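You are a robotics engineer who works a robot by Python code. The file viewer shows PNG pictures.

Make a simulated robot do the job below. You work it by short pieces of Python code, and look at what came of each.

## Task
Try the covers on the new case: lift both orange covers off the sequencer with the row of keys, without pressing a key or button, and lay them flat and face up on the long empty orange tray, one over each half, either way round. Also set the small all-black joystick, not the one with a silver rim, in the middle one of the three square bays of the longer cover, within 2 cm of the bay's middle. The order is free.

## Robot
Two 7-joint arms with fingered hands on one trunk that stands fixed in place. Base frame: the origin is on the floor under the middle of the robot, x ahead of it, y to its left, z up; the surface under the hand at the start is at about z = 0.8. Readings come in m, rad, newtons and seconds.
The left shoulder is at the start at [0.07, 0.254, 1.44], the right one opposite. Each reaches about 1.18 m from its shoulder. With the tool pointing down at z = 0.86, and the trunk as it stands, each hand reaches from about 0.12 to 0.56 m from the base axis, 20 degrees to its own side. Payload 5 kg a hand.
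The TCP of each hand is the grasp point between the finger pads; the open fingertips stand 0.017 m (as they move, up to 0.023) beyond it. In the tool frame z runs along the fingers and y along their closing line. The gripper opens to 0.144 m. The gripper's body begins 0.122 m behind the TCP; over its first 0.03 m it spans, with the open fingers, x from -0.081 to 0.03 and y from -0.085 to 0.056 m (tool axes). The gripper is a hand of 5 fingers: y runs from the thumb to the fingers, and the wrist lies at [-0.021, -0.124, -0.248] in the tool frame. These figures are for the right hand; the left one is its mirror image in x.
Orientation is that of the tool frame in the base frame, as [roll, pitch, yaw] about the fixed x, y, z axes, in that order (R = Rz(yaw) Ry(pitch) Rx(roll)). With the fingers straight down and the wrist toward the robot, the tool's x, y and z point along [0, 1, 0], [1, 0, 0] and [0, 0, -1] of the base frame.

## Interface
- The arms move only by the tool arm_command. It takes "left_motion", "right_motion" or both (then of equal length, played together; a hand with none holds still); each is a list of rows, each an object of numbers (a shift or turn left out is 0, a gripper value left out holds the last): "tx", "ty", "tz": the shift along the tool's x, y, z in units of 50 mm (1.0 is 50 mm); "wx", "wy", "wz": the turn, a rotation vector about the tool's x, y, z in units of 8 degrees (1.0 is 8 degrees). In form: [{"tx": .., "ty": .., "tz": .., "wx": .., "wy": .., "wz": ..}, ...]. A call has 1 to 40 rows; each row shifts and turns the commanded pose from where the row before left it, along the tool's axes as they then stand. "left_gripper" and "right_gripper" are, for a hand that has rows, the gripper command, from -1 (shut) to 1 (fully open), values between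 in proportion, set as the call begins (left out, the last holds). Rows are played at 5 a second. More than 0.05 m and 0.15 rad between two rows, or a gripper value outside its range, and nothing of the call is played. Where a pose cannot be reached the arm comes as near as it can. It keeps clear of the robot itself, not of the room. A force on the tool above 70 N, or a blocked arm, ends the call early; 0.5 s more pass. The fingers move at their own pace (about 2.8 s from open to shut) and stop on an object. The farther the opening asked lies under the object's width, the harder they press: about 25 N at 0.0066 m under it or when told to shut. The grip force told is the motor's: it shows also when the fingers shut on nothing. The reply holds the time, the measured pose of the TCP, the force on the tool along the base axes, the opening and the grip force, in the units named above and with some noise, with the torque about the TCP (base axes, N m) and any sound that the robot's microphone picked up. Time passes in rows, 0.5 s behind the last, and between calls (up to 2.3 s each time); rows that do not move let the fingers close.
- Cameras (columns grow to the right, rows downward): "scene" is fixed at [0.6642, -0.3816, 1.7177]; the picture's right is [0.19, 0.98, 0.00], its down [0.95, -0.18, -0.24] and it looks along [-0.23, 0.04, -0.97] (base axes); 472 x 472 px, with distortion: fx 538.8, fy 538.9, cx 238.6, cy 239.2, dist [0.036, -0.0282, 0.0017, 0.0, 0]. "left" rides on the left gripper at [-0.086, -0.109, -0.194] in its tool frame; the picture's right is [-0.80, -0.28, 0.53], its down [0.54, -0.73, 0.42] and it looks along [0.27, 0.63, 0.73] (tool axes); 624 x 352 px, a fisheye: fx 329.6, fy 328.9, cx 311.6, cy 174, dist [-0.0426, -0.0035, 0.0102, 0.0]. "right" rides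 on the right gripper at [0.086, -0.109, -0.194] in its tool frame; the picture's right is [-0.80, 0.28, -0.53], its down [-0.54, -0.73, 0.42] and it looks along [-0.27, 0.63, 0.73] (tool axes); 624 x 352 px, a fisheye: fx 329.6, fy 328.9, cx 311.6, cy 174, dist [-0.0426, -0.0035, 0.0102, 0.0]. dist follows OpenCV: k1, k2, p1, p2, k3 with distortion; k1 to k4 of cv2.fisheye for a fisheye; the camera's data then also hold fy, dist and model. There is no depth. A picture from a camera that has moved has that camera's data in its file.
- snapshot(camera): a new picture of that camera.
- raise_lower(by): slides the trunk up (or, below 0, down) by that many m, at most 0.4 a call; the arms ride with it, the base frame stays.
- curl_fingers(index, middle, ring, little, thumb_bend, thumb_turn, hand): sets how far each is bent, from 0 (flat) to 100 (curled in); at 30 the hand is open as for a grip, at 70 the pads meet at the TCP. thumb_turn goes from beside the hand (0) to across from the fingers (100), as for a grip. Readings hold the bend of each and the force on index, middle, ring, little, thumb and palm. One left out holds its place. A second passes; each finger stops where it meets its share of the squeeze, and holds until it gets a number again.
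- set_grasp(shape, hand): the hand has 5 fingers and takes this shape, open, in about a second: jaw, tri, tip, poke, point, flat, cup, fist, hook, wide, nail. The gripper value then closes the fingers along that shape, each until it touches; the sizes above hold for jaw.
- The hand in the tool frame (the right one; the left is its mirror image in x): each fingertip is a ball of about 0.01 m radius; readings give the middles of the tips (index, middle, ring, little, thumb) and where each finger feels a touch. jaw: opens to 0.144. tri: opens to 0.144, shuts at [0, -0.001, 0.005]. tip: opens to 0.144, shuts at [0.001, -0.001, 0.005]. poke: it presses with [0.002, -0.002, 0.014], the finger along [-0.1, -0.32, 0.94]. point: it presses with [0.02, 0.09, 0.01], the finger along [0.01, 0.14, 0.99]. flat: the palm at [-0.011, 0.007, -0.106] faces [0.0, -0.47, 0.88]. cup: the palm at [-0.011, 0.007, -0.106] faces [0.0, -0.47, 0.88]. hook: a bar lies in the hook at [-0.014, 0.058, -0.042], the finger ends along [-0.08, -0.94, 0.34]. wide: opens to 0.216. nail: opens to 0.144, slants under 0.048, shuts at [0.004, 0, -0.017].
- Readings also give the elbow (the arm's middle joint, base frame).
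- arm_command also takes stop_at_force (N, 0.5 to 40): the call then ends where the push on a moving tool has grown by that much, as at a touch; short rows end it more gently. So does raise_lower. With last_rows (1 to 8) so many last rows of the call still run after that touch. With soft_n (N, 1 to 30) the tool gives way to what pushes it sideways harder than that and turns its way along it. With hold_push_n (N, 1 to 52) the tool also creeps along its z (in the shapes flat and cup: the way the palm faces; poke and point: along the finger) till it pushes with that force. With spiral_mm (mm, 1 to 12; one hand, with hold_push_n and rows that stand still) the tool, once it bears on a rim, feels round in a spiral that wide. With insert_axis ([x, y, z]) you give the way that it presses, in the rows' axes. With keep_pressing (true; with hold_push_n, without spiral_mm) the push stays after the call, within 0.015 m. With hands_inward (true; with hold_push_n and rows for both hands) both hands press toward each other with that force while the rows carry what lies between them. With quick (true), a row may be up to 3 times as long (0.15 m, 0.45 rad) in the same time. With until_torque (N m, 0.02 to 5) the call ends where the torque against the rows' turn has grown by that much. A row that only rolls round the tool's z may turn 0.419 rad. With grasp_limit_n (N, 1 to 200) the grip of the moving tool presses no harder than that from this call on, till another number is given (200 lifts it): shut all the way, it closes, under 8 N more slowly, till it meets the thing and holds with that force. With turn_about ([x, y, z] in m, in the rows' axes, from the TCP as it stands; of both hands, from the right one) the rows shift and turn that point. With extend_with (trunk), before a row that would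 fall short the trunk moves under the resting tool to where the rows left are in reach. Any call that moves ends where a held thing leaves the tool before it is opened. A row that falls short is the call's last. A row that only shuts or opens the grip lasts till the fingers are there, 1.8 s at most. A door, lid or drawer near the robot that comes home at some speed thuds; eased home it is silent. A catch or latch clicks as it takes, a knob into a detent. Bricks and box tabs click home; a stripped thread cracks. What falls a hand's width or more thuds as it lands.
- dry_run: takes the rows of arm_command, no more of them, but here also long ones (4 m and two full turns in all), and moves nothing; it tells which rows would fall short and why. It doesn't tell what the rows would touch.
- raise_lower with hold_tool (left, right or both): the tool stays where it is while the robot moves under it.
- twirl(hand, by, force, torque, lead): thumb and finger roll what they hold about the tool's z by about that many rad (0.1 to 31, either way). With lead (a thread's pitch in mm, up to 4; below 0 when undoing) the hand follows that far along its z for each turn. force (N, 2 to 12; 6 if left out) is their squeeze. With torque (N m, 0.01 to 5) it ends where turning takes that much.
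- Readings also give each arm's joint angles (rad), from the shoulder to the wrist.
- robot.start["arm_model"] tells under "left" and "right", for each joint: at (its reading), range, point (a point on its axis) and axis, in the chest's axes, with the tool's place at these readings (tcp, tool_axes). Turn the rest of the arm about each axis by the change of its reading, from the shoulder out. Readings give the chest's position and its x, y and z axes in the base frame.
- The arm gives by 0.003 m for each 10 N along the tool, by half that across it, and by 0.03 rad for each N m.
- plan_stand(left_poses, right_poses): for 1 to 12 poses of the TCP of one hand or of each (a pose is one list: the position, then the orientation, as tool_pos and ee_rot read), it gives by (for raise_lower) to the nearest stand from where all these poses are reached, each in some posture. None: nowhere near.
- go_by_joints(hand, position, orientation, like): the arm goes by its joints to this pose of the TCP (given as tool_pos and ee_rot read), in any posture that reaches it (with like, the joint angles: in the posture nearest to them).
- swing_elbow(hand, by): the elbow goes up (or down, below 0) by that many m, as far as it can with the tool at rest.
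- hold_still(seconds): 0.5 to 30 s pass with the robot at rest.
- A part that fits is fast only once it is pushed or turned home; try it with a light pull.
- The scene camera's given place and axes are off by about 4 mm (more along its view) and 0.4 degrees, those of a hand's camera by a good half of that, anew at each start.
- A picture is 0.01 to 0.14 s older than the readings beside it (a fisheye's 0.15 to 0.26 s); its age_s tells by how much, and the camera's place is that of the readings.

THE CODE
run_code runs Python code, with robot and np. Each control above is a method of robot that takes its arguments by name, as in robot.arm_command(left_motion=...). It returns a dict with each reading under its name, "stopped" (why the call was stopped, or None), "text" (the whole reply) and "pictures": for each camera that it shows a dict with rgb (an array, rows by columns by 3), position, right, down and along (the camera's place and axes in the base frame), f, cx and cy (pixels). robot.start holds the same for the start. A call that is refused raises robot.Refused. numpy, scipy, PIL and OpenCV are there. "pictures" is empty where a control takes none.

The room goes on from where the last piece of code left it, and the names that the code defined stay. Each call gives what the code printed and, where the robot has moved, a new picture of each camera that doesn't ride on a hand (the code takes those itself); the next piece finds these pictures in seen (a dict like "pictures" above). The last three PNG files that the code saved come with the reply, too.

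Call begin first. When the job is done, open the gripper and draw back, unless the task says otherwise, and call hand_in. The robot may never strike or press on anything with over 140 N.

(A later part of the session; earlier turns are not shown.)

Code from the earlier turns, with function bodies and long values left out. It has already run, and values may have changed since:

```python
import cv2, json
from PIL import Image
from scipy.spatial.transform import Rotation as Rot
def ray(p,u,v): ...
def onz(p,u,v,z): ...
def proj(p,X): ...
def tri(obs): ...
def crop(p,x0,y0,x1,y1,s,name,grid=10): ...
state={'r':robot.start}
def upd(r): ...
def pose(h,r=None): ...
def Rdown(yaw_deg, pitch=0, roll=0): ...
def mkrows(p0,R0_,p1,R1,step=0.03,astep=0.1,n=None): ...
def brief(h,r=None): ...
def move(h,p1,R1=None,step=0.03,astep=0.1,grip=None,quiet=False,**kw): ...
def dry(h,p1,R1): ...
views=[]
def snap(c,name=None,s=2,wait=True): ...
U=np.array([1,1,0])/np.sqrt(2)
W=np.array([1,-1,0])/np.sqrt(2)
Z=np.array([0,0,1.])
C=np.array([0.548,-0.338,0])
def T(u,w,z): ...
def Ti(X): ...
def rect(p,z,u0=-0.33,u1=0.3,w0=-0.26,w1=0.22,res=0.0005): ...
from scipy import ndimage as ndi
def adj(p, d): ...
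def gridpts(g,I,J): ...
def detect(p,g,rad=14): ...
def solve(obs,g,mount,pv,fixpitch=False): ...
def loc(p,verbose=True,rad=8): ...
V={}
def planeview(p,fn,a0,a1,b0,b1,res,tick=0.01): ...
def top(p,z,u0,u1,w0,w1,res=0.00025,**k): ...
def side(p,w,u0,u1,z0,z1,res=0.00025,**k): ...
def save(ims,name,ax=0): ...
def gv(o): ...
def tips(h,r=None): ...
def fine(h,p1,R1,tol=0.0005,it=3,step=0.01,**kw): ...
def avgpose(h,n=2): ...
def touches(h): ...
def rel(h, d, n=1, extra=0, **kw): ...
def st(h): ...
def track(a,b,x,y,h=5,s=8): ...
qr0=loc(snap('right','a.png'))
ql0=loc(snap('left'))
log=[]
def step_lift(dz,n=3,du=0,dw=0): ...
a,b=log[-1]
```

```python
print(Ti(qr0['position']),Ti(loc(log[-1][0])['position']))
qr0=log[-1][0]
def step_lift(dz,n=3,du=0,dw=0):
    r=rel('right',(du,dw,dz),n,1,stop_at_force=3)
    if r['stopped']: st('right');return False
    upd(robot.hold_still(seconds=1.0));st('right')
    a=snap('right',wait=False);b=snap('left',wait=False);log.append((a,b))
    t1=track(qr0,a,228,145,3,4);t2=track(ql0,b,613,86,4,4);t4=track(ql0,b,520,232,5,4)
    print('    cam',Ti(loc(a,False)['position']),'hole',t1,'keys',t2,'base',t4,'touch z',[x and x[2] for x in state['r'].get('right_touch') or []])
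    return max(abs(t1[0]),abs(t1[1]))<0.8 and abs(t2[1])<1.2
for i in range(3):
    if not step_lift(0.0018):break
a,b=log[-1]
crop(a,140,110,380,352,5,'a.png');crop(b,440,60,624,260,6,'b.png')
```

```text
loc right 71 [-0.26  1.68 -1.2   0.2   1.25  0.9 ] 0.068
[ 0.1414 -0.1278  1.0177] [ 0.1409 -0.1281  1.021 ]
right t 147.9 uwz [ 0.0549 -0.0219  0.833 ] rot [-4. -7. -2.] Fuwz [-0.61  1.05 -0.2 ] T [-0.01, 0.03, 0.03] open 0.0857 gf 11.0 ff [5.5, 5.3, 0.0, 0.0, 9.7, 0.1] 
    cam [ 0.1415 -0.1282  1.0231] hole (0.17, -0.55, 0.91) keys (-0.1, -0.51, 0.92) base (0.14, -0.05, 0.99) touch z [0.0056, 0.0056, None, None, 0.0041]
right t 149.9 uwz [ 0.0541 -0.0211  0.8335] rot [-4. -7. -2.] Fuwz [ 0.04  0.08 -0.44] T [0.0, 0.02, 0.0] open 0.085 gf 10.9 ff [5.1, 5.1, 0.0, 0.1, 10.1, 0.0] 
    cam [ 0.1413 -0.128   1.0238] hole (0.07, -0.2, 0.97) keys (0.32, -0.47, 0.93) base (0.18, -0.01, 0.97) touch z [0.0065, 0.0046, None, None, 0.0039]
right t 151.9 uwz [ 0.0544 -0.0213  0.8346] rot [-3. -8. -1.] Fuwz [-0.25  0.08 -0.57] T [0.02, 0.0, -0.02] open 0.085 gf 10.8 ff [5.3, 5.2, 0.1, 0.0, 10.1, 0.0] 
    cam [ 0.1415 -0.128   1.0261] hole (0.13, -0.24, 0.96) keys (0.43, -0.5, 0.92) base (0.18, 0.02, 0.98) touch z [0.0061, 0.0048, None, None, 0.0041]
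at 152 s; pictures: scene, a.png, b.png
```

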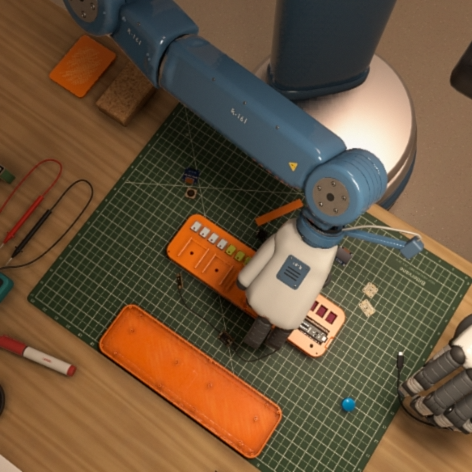

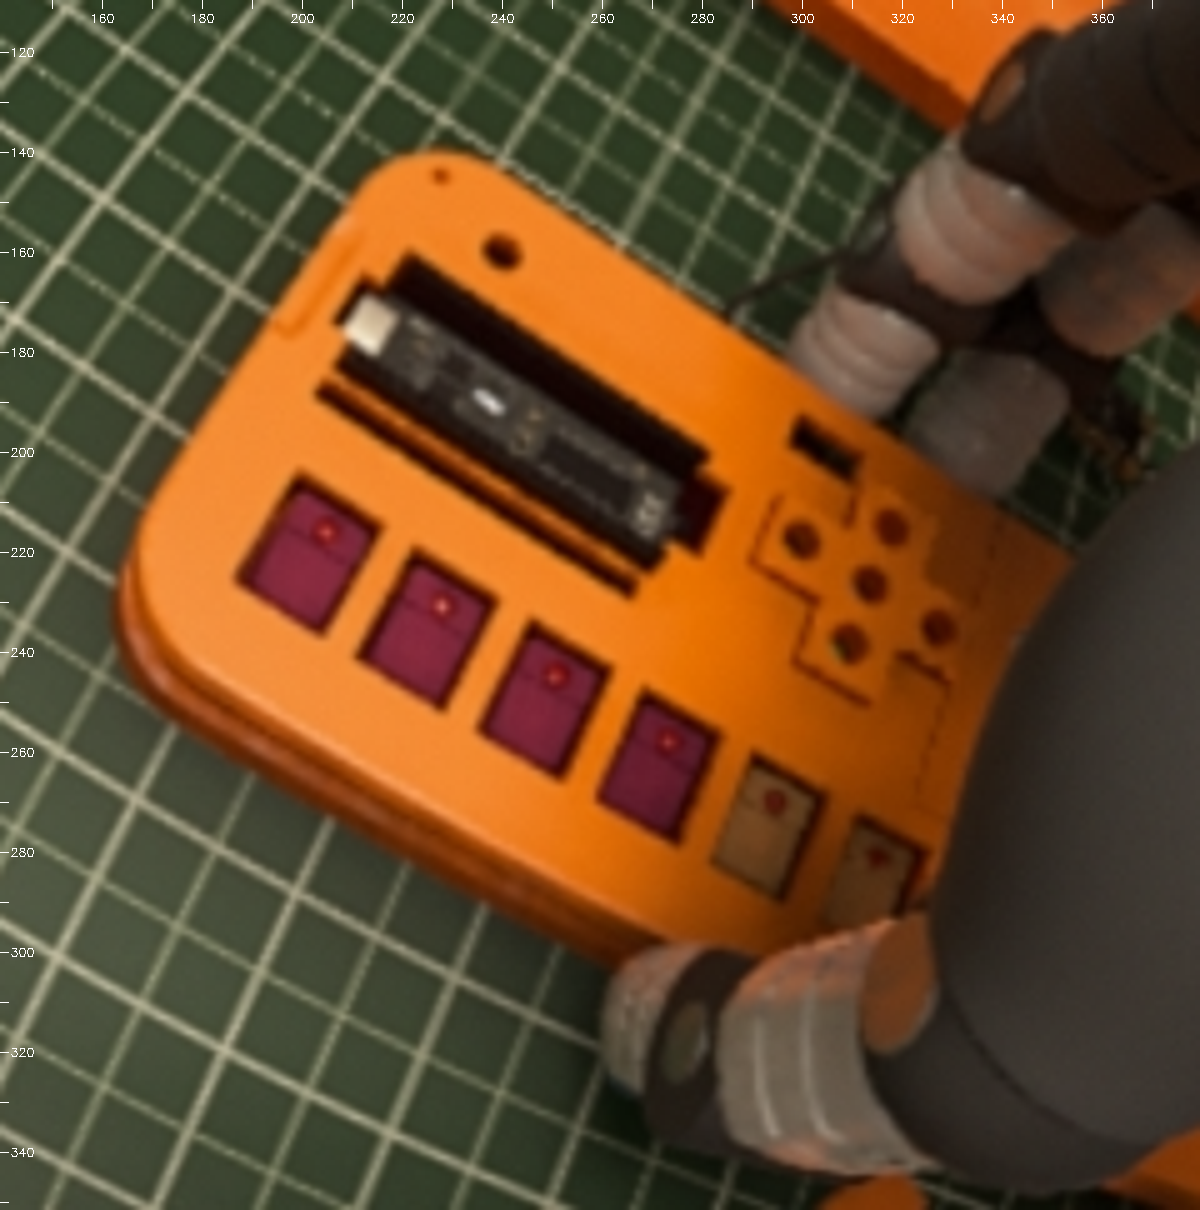

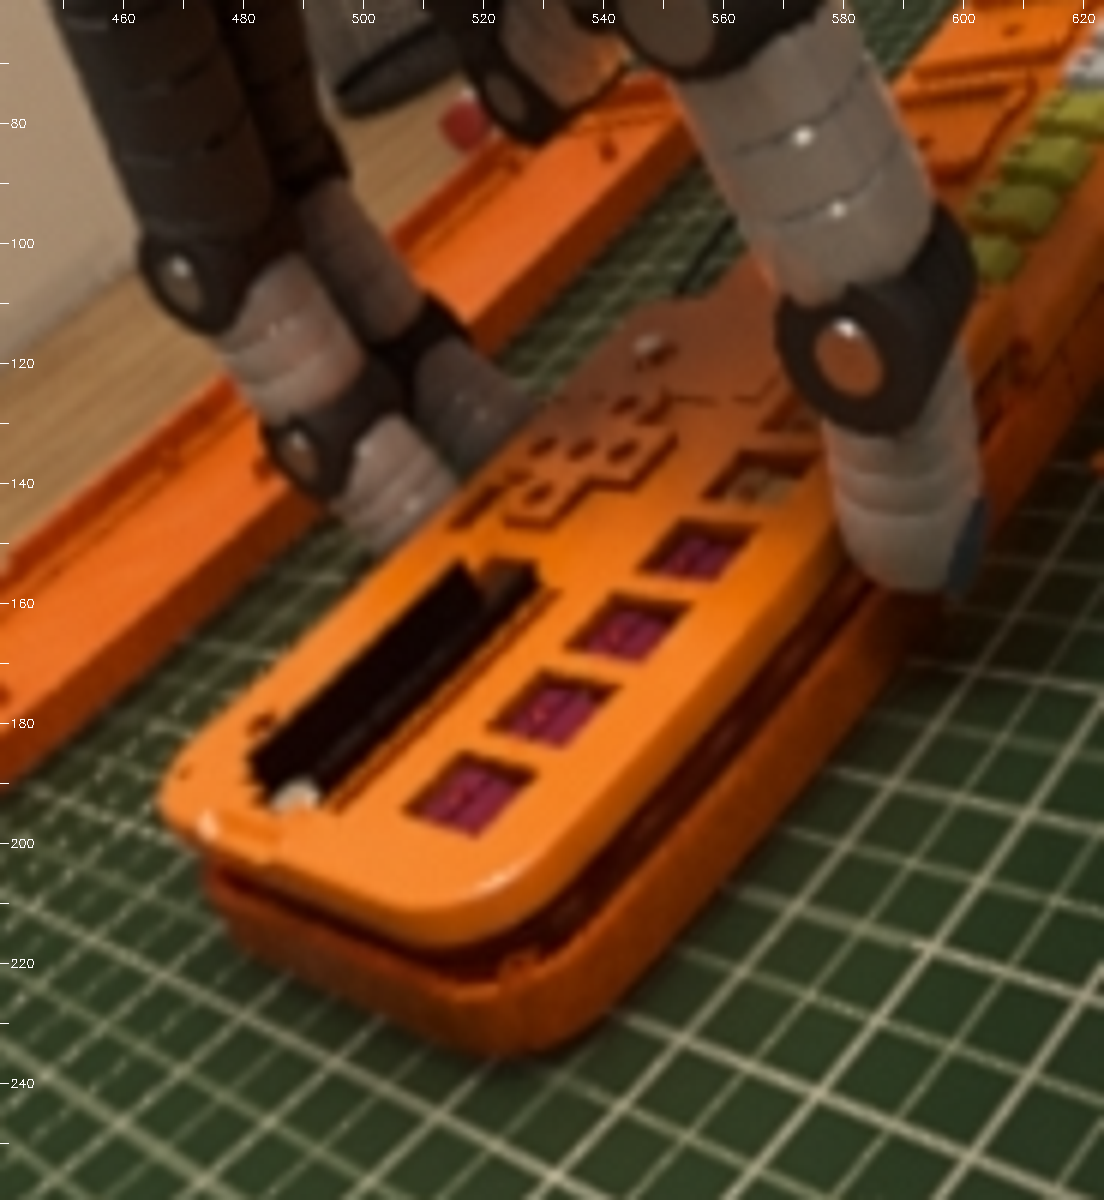

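```python
for i in range(4):
    if not step_lift(0.0015):break
a,b=log[-1]
crop(a,140,110,380,352,5,'a.png');crop(b,440,60,624,260,6,'b.png')
```

```text
right t 153.9 uwz [ 0.0545 -0.021   0.8374] rot [-3. -6. -4.] Fuwz [-0.03 -0.11 -0.18] T [0.01, 0.02, 0.01] open 0.085 gf 11.1 ff [5.1, 5.2, 0.0, 0.0, 10.2, 0.0] 
    cam [ 0.1413 -0.1279  1.028 ] hole (0.12, -0.24, 0.97) keys (0.41, -0.48, 0.92) base (0.19, 0.13, 0.97) touch z [0.0061, 0.0054, None, None, 0.0038]
right t 156.0 uwz [ 0.0547 -0.0214  0.8396] rot [-3. -7. -1.] Fuwz [-0.16 -0.23 -0.45] T [0.02, 0.0, -0.01] open 0.085 gf 11.5 ff [5.1, 5.1, 0.0, 0.1, 10.2, 0.0] 
    cam [ 0.1411 -0.1282  1.0292] hole (0.11, -0.21, 0.97) keys (0.31, -0.47, 0.93) base (0.18, 0.14, 0.97) touch z [0.0065, 0.0045, None, None, 0.0036]
right t 158.0 uwz [ 0.0544 -0.0214  0.8408] rot [-4. -8. -2.] Fuwz [-0.07 -0.24 -0.33] T [0.03, 0.01, -0.03] open 0.085 gf 10.9 ff [5.1, 5.2, 0.0, 0.0, 10.3, 0.1] 
    cam [ 0.1409 -0.1282  1.0311] hole (0.11, -0.2, 0.97) keys (0.45, -0.48, 0.92) base (0.2, 0.19, 0.97) touch z [0.0057, 0.0047, None, None, 0.0041]
right t 160.0 uwz [ 0.0536 -0.0221  0.8416] rot [-3. -7. -2.] Fuwz [-0.06 -0.13 -0.53] T [-0.01, 0.04, 0.0] open 0.085 gf 10.8 ff [5.1, 5.2, 0.0, 0.1, 10.2, 0.0] 
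    cam [ 0.1412 -0.1283  1.0325] hole (0.13, -0.24, 0.96) keys (0.4, -0.47, 0.92) base (0.22, 0.19, 0.97) touch z [0.0055, 0.0051, None, None, 0.0035]
at 160 s; pictures: scene, a.png, b.png
```

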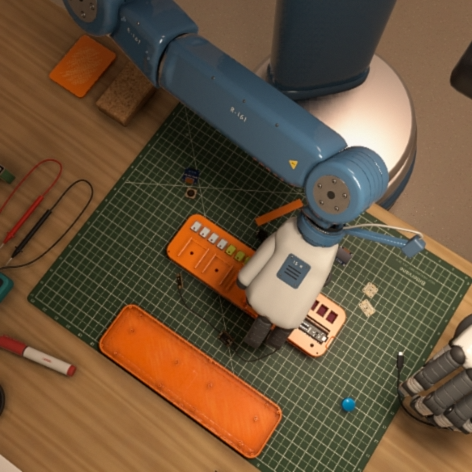

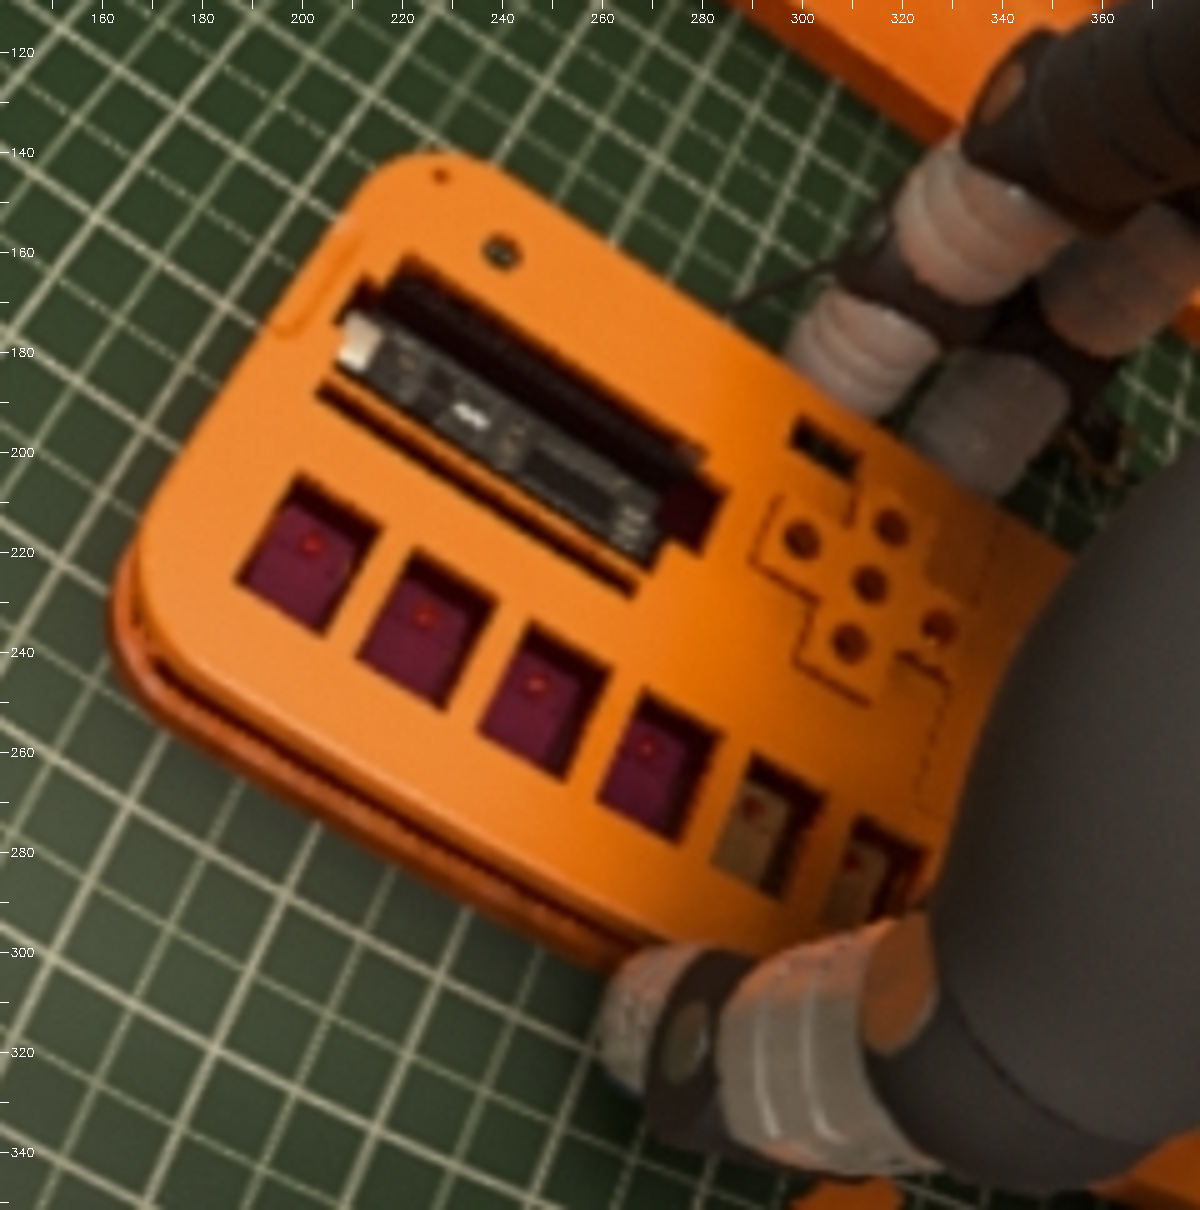

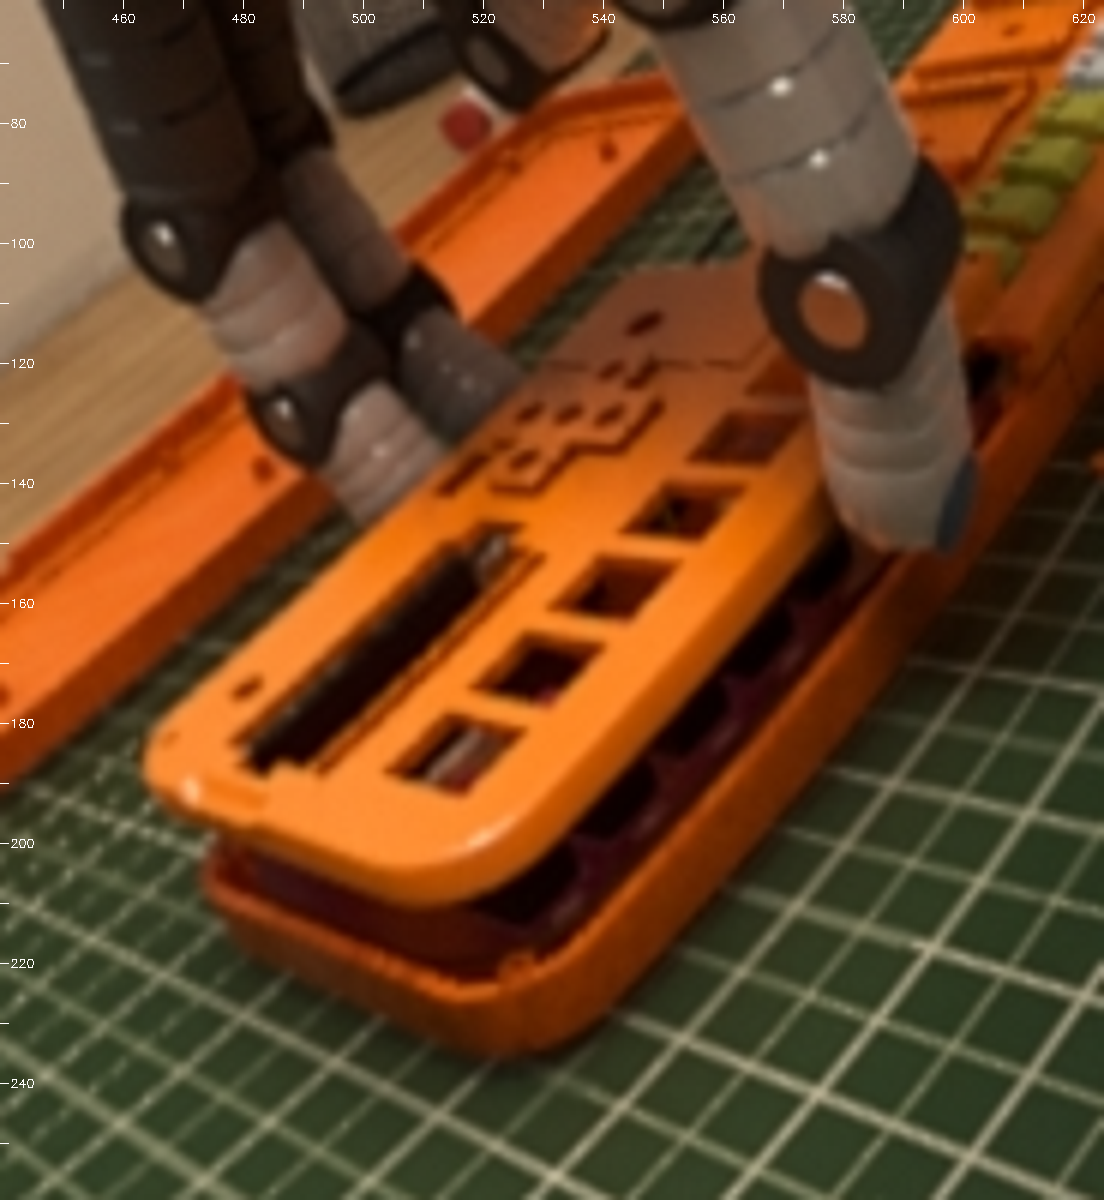

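```python
for dz in (0.002,0.002,0.003,0.005,0.008):
    if not step_lift(dz,4):break
a,b=log[-1]
crop(a,140,110,380,352,5,'a.png');crop(b,440,60,624,260,6,'b.png')
```

```text
right t 162.3 uwz [ 0.0552 -0.0213  0.8441] rot [-5. -6. -2.] Fuwz [-0.05 -0.09 -0.16] T [0.0, 0.0, 0.0] open 0.085 gf 11.0 ff [5.1, 5.2, 0.0, 0.0, 10.2, 0.1] 
    cam [ 0.1413 -0.1276  1.0347] hole (0.08, -0.22, 0.97) keys (0.4, -0.46, 0.93) base (0.25, 0.22, 0.97) touch z [0.006, 0.0049, None, None, 0.0041]
right t 164.7 uwz [ 0.0546 -0.0205  0.8467] rot [-5. -6. -2.] Fuwz [-0.28  0.08 -0.69] T [-0.03, 0.04, 0.01] open 0.085 gf 10.4 ff [5.1, 5.2, 0.1, 0.0, 10.1, 0.0] 
    cam [ 0.1413 -0.1276  1.037 ] hole (0.09, -0.22, 0.97) keys (0.37, -0.48, 0.92) base (0.25, 0.19, 0.97) touch z [0.0065, 0.0049, None, None, 0.0046]
right t 166.9 uwz [ 0.0537 -0.0218  0.8489] rot [-5. -6. -2.] Fuwz [-0.43 -0.09 -0.18] T [-0.01, 0.0, 0.0] open 0.085 gf 11.5 ff [5.1, 5.2, 0.0, 0.0, 10.2, 0.1] 
    cam [ 0.1414 -0.1286  1.0392] hole (0.08, -0.2, 0.97) keys (0.45, -0.47, 0.92) base (0.25, 0.2, 0.96) touch z [0.0068, 0.0045, None, None, 0.0038]
right t 169.5 uwz [ 0.0545 -0.0221  0.8533] rot [-5. -4. -3.] Fuwz [-0.2   0.01 -0.76] T [0.03, 0.0, -0.01] open 0.085 gf 11.6 ff [5.1, 5.2, 0.1, 0.1, 10.2, 0.0] 
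    cam [ 0.1414 -0.1282  1.0439] hole (0.09, -0.21, 0.97) keys (0.31, -0.48, 0.92) base (0.21, 0.18, 0.96) touch z [0.0063, 0.0057, None, None, 0.0044]
right t 171.6 uwz [ 0.0547 -0.0214  0.8626] rot [-4. -7. -1.] Fuwz [-0.02 -0.02 -0.42] T [-0.02, 0.02, -0.01] open 0.085 gf 11.3 ff [5.1, 5.2, 0.0, 0.0, 10.2, 0.0] 
    cam [ 0.1416 -0.1278  1.0528] hole (0.1, -0.22, 0.97) keys (0.37, -0.48, 0.92) base (0.2, 0.2, 0.96) touch z [0.006, 0.0045, None, None, 0.0036]
at 172 s; pictures: scene, a.png, b.png
```

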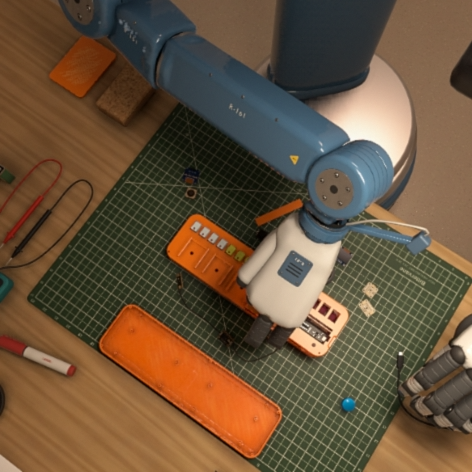

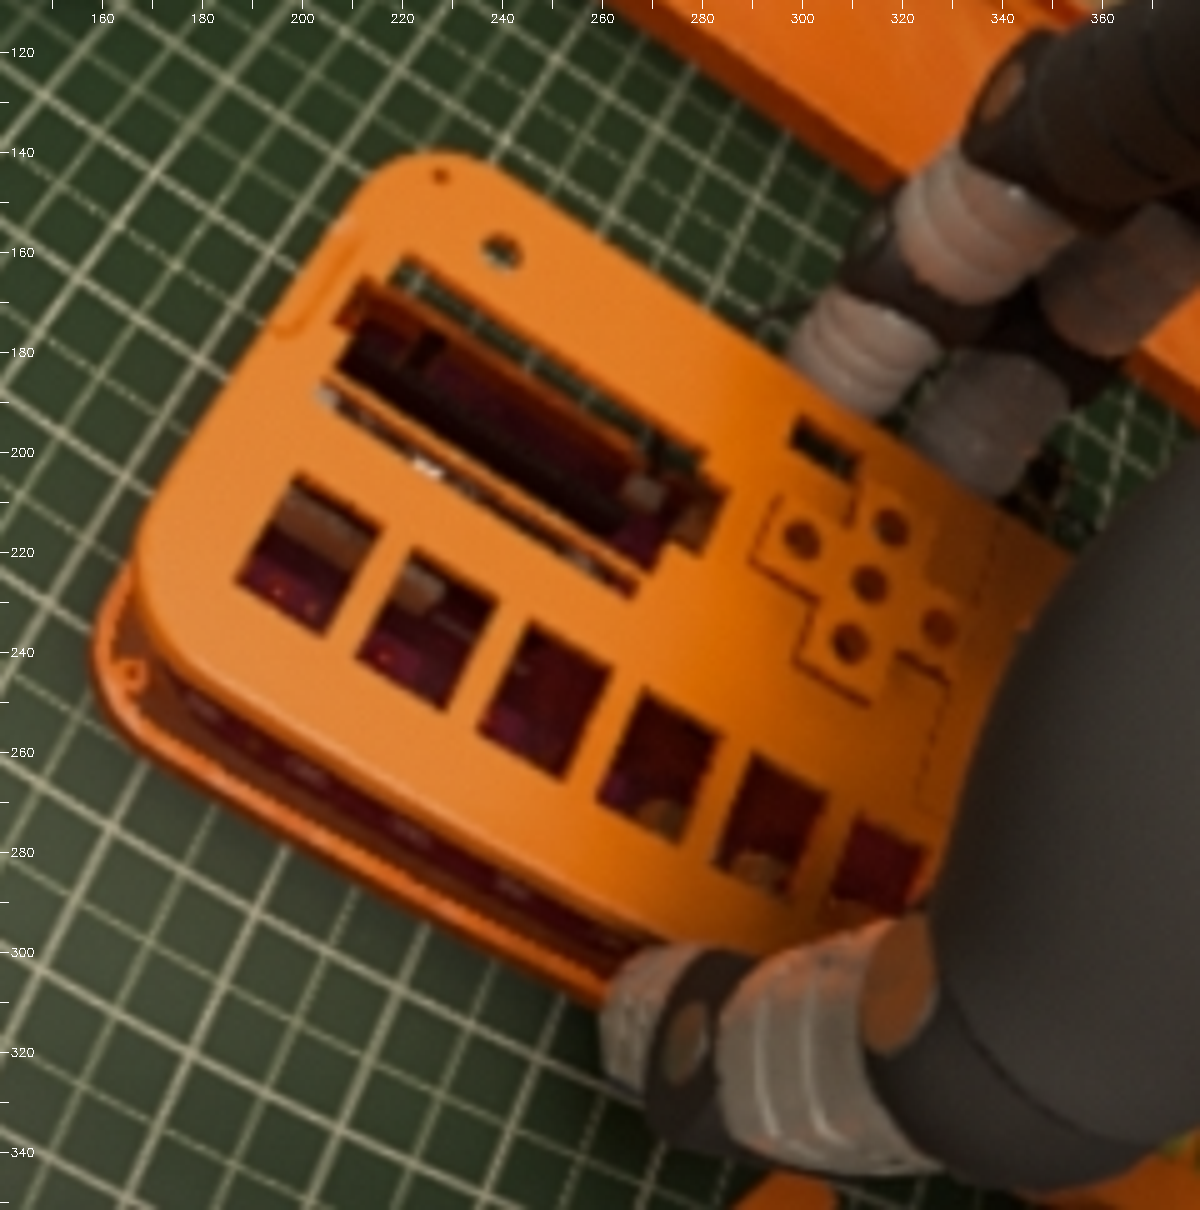

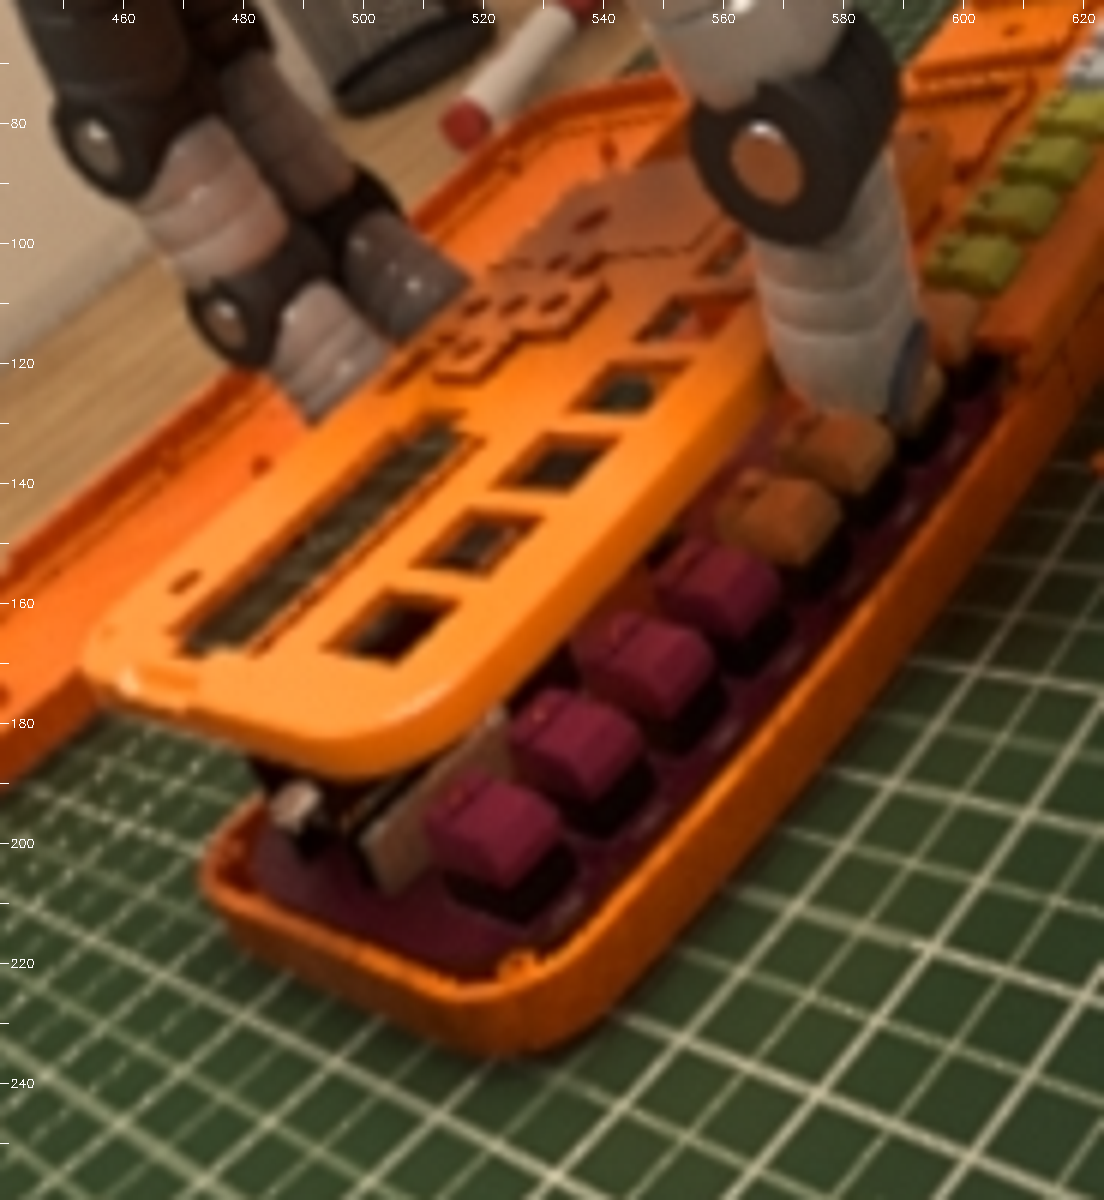

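```python
def orange(im):
    im=im.astype(np.float32);return im[...,0]-im[...,1]
def edge_w(p,z,u0,u1,wa,wb,chan=None):
    # profile across w, averaged over u; returns w of the steepest change
    ws=np.arange(wa,wb,0.0001*np.sign(wb-wa));us=np.linspace(u0,u1,60)
    uu,ww=np.meshgrid(us,ws);X=C+uu[...,None]*U+ww[...,None]*W+z*Z
    uv=proj(p,X.reshape(-1,3)).reshape(uu.shape+(2,)).astype(np.float32)
    im=cv2.remap(p['rgb'].astype(np.float32),uv[...,0],uv[...,1],cv2.INTER_CUBIC)
    pr=(orange(im) if chan is None else im[...,chan]).mean(1);d=np.abs(np.gradient(ndi.gaussian_filter1d(pr,3)))
    return round(ws[d.argmax()]*1000,2)
def edge_u(p,z,w0,w1,ua,ub,chan=None):
    us=np.arange(ua,ub,0.0001*np.sign(ub-ua));ws=np.linspace(w0,w1,60)
    ww,uu=np.meshgrid(ws,us);X=C+uu[...,None]*U+ww[...,None]*W+z*Z
    uv=proj(p,X.reshape(-1,3)).reshape(uu.shape+(2,)).astype(np.float32)
    im=cv2.remap(p['rgb'].astype(np.float32),uv[...,0],uv[...,1],cv2.INTER_CUBIC)
    pr=(orange(im) if chan is None else im[...,chan]).mean(1);d=np.abs(np.gradient(ndi.gaussian_filter1d(pr,3)))
    return round(us[d.argmax()]*1000,2)
for zz in (0.8165,0.8185):
  print(zz)
  for n in ['S0','R0','R1','R2','R8','L3','L5','L0']:
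    p=V[n]
    print(n,np.round(Ti(p['position']),2),'far',edge_w(p,zz,0.09,0.125,0.2,0.216),edge_w(p,zz,-0.14,-0.10,0.2,0.216),'near',edge_w(p,zz,0.08,0.125,0.112,0.124,0),edge_w(p,zz,-0.14,-0.10,0.112,0.124,0),'left',edge_u(p,zz,0.14,0.185,0.14,0.152),'right',edge_u(p,zz,0.14,0.185,-0.172,-0.16))
print('sequencer at the start')
for n in ['S0','R0','R1','R6','R7','L3','L5']:
    p=V[n];zz=0.8245
    print(n,'far',edge_w(p,zz,0.09,0.125,0.017,0.03),edge_w(p,zz+0.001,-0.14,-0.10,0.017,0.03),'near',edge_w(p,zz,0.08,0.125,-0.075,-0.062,0),edge_w(p,zz,-0.14,-0.10,-0.075,-0.062,0),'left',edge_u(p,zz,-0.05,-0.025,0.14,0.152),'right',edge_u(p,zz,-0.05,0,-0.172,-0.158))
a=loc(log[-1][0]);zc=0.8245+a['position'][2]-1.0177
print(zc,'cover far',edge_w(a,zc,0.10,0.125,0.017,0.03),edge_w(a,zc,0.02,0.028,0.017,0.03),'left',edge_u(a,zc,-0.04,-0.025,0.14,0.152))
save([top(a,zc,-0.02,0.17,-0.085,0.04,res=0.0002),top(V['R7'],0.8245,-0.02,0.17,-0.085,0.04,res=0.0002)],'a.png')
```

```text
0.8165
S0 [0.05 0.11 1.71] far 208.9 209.1 near 117.3 117.5 left 146.5 right -165.9
R0 [-0.18  0.02  1.27] far 208.6 209.0 near 116.8 117.5 left 148.3 right -165.7
R1 [-0.03 -0.06  1.2 ] far 209.1 209.4 near 117.6 117.8 left 146.9 right -165.7
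R2 [-0.03 -0.15  1.08] far 209.2 209.4 near 117.9 118.1 left 147.0 right -165.6
R8 [-0.14 -0.1   1.17] far 209.0 209.4 near 117.7 117.9 left 147.1 right -165.6
L3 [ 0.13 -0.16  1.16] far 208.9 209.5 near 117.6 117.8 left 146.7 right -166.4
L5 [ 0.18 -0.14  1.08] far 209.1 209.6 near 117.7 117.8 left 146.8 right -167.4
L0 [-0.   -0.22  1.18] far 208.8 210.1 near 117.4 117.9 left 147.2 right -172.0
0.8185
S0 [0.05 0.11 1.71] far 208.7 208.9 near 117.3 117.5 left 146.3 right -165.4
R0 [-0.18  0.02  1.27] far 207.8 208.2 near 116.5 117.1 left 146.8 right -165.8
R1 [-0.03 -0.06  1.2 ] far 207.7 208.0 near 116.7 116.8 left 145.9 right -165.0
R2 [-0.03 -0.15  1.08] far 206.4 206.6 near 115.8 116.0 left 145.6 right -164.6
R8 [-0.14 -0.1   1.17] far 207.4 207.6 near 116.5 116.7 left 145.7 right -165.5
L3 [ 0.13 -0.16  1.16] far 206.9 207.4 near 115.9 116.2 left 146.6 right -164.7
L5 [ 0.18 -0.14  1.08] far 206.5 207.1 near 115.7 115.9 left 147.0 right -164.7
L0 [-0.   -0.22  1.18] far 206.4 207.8 near 115.6 116.0 left 146.1 right -172.0
sequencer at the start
S0 far 24.0 23.2 near -67.9 -68.1 left 147.6 right -164.5
R0 far 23.0 22.9 near -68.0 -67.7 left 146.9 right -164.9
R1 far 22.4 22.4 near -68.1 -75.0 left 146.6 right -164.2
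R6 far 22.4 22.1 near -68.2 -67.8 left 147.1 right -164.6
R7 far 22.3 22.0 near -68.0 -75.0 left 146.5 right -164.4
L3 far 22.6 22.2 near -68.4 -67.5 left 147.2 right -164.5
L5 far 22.4 22.1 near -68.3 -67.8 left 148.0 right -165.2
loc right 71 [-0.41 -0.23 -1.52  0.86  0.41  1.26] 0.063
0.8595793929398086 cover far 23.9 23.3 left 147.1
at 172 s; pictures: a.png
```

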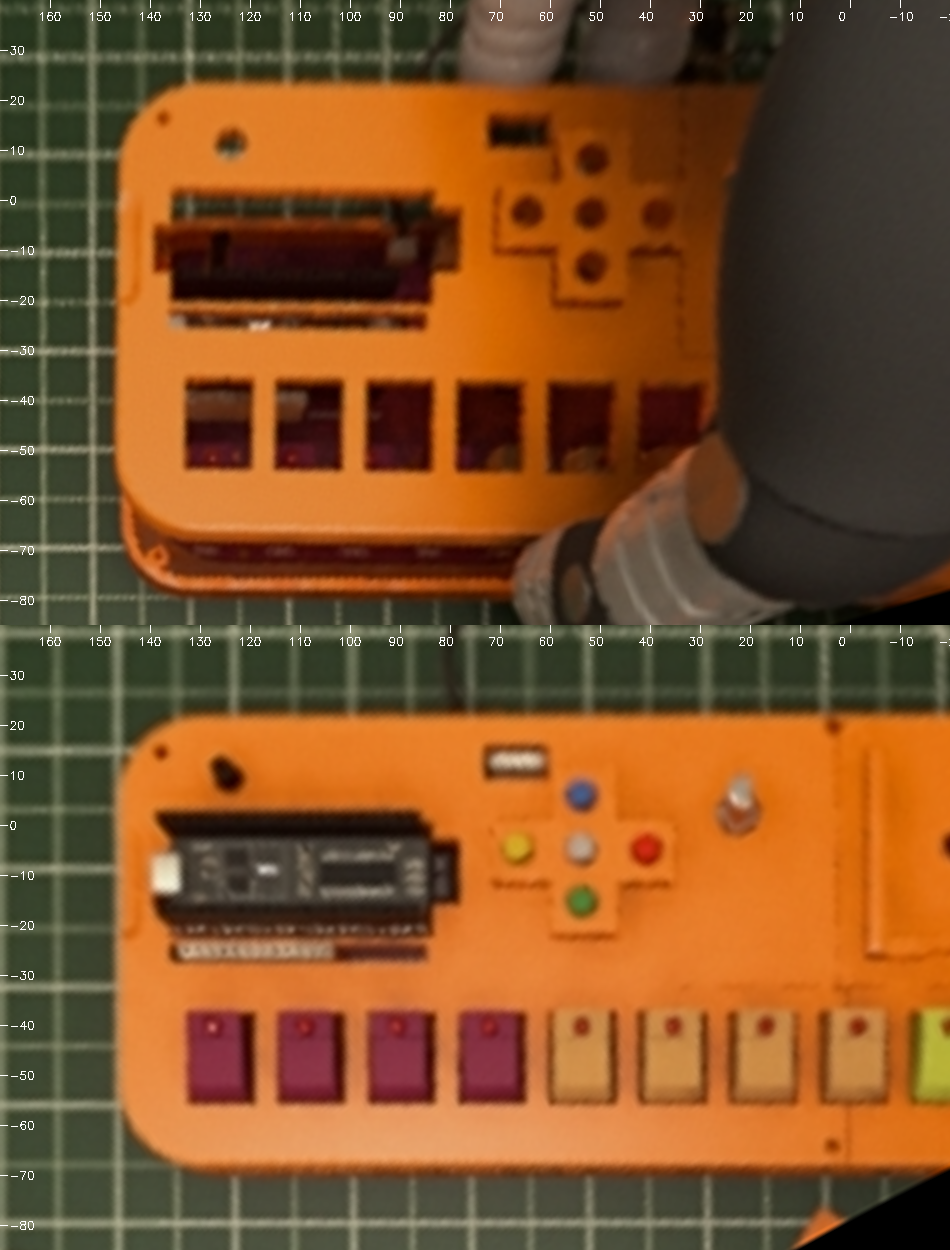

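```python
print('bottle',Ti(onz(V['L3'],318,103,0.80)),Ti(onz(V['R1'],165,33,0.80)),'wall',Ti(onz(V['R1'],280,79,0.80)))
def camM(p): return np.stack([p['right'],p['down'],p['along']],1)
def tocam(p,X): return (np.array(X)-p['position'])@camM(p)
def fromcam(p,Y): return Y@camM(p).T+p['position']
# cover points: centreline left, centreline right, left edge, near, far
cp=tocam(a,[T(0.112,0.0239-0.0453,zc),T(0.024,0.0233-0.0453,zc),T(0.1471,-0.021,zc),T(0.07,-0.0670,zc),T(0.07,0.0236,zc)])
g0=loc(views[[i for i,v in enumerate(views) if v is log[0][0]][0]-2],False)
print('cam rotation since the grasp (uwz mrad)',Rot.from_matrix(camM(a)@camM(g0).T).as_rotvec()@np.stack([U,W,Z],1)*1000)
def look():
    a=loc(snap('right'),False);X=Ti(fromcam(a,cp))*1000
    print('hole',track(qr0,a,228,145,3,4));print(np.round(X,1));return a,X
rel('right',(0,0,0.01),5,0);st('right')
r=rel('right',(0.001,0.1845,0),36,2,stop_at_force=4);st('right')
a,X=look()
Image.fromarray(a['rgb']).resize((1248,704),Image.BICUBIC).save('a.png')
ql=loc(snap('left','b.png'))
```

```text
bottle [0.2139 0.3495 0.8   ] [0.1794 0.3591 0.8   ] wall [-0.0457  0.4295  0.8   ]
cam rotation since the grasp (uwz mrad) [ 0.0169 -0.2382 -0.3113]
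right t 172.9 uwz [ 0.054  -0.0212  0.8724] rot [-4. -5. -2.] Fuwz [-0.07  0.92 -0.4 ] T [-0.02, -0.01, -0.01] open 0.085 gf 11.0 ff [5.2, 5.2, 0.0, 0.0, 10.1, 0.0] 
right t 180.7 uwz [0.0544 0.1626 0.8725] rot [-3. -5. -2.] Fuwz [-0.06 -0.11 -0.28] T [-0.04, 0.04, 0.0] open 0.0847 gf 10.8 ff [5.2, 5.1, 0.1, 0.0, 10.1, 0.0] 
hole (0.87, -1.14, 0.95)
[[112.2 162.5 869.9]
 [ 24.2 162.  869.9]
 [147.3 162.9 869.9]
 [ 70.2 117.  870. ]
 [ 70.3 207.6 869.8]]
loc left 56 [ 0.66 -0.47 -0.62  0.65  0.06 -0.43] 0.055
at 182 s; pictures: scene, a.png, b.png
```

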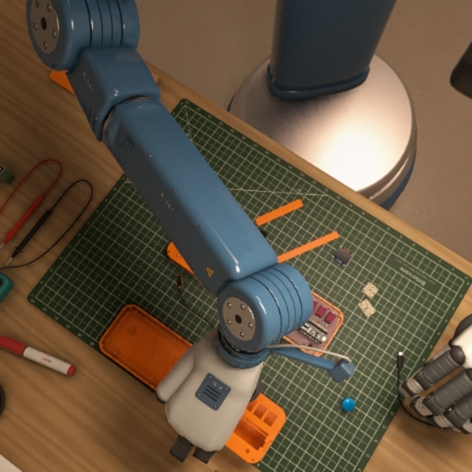

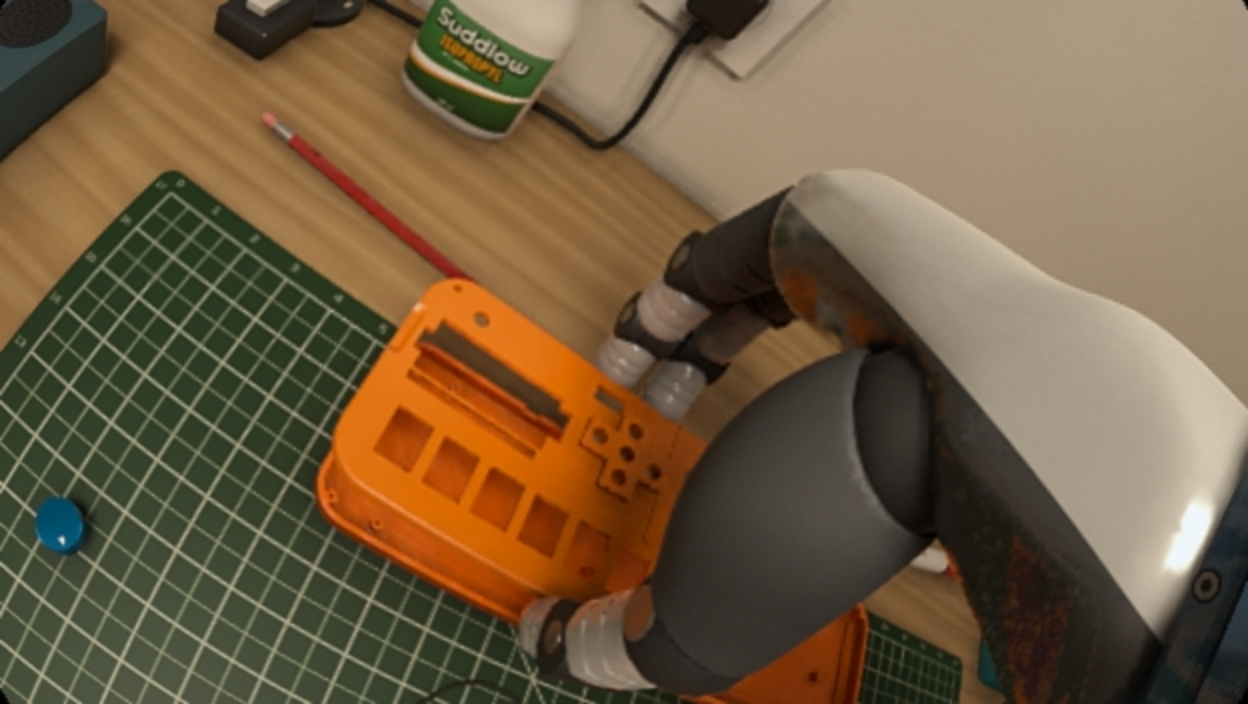

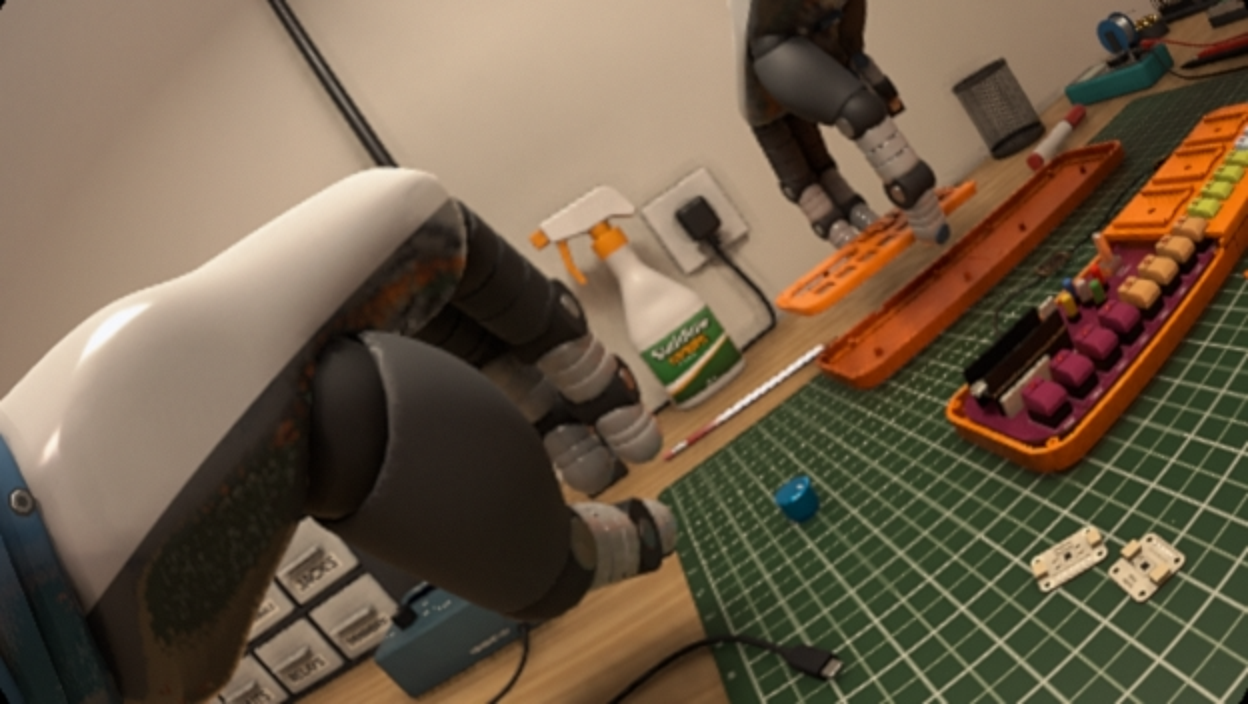

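```python
r=rel('right',(0.001,0,-0.041),16,2,stop_at_force=3);st('right')
def meas():
    a,X=look();z=X[0,2]/1000
    print('far',edge_w(a,z,0.10,0.125,0.2,0.216),edge_w(a,z,0.02,0.028,0.2,0.216),'left',edge_u(a,z,0.146,0.161,0.14,0.155),'z',z)
    return a,z
a,z=meas()
save([top(a,z,-0.02,0.17,0.10,0.225,res=0.0002),top(a,0.8167,-0.02,0.17,0.10,0.225,res=0.0002)],'a.png')
ql=loc(snap('left'));crop(ql,380,70,560,220,6,'b.png')
```

```text
right t 185.5 uwz [0.0567 0.1614 0.83  ] rot [-3. -5. -2.] Fuwz [ 0.48  0.27 -0.21] T [-0.01, 0.03, 0.0] open 0.086 gf 11.0 ff [5.3, 4.8, 0.0, 0.0, 9.7, 0.1] 
hole (0.37, -0.91, 0.93)
[[113.9 162.3 827. ]
 [ 25.9 161.7 826.9]
 [149.  162.6 827. ]
 [ 71.9 116.7 827.1]
 [ 72.  207.3 826.8]]
far 207.2 205.7 left 149.3 z 0.8269973772693503
loc left 53 [ 0.68 -0.51 -0.61  0.59  0.09 -0.31] 0.054
at 187 s; pictures: scene, a.png, b.png
```

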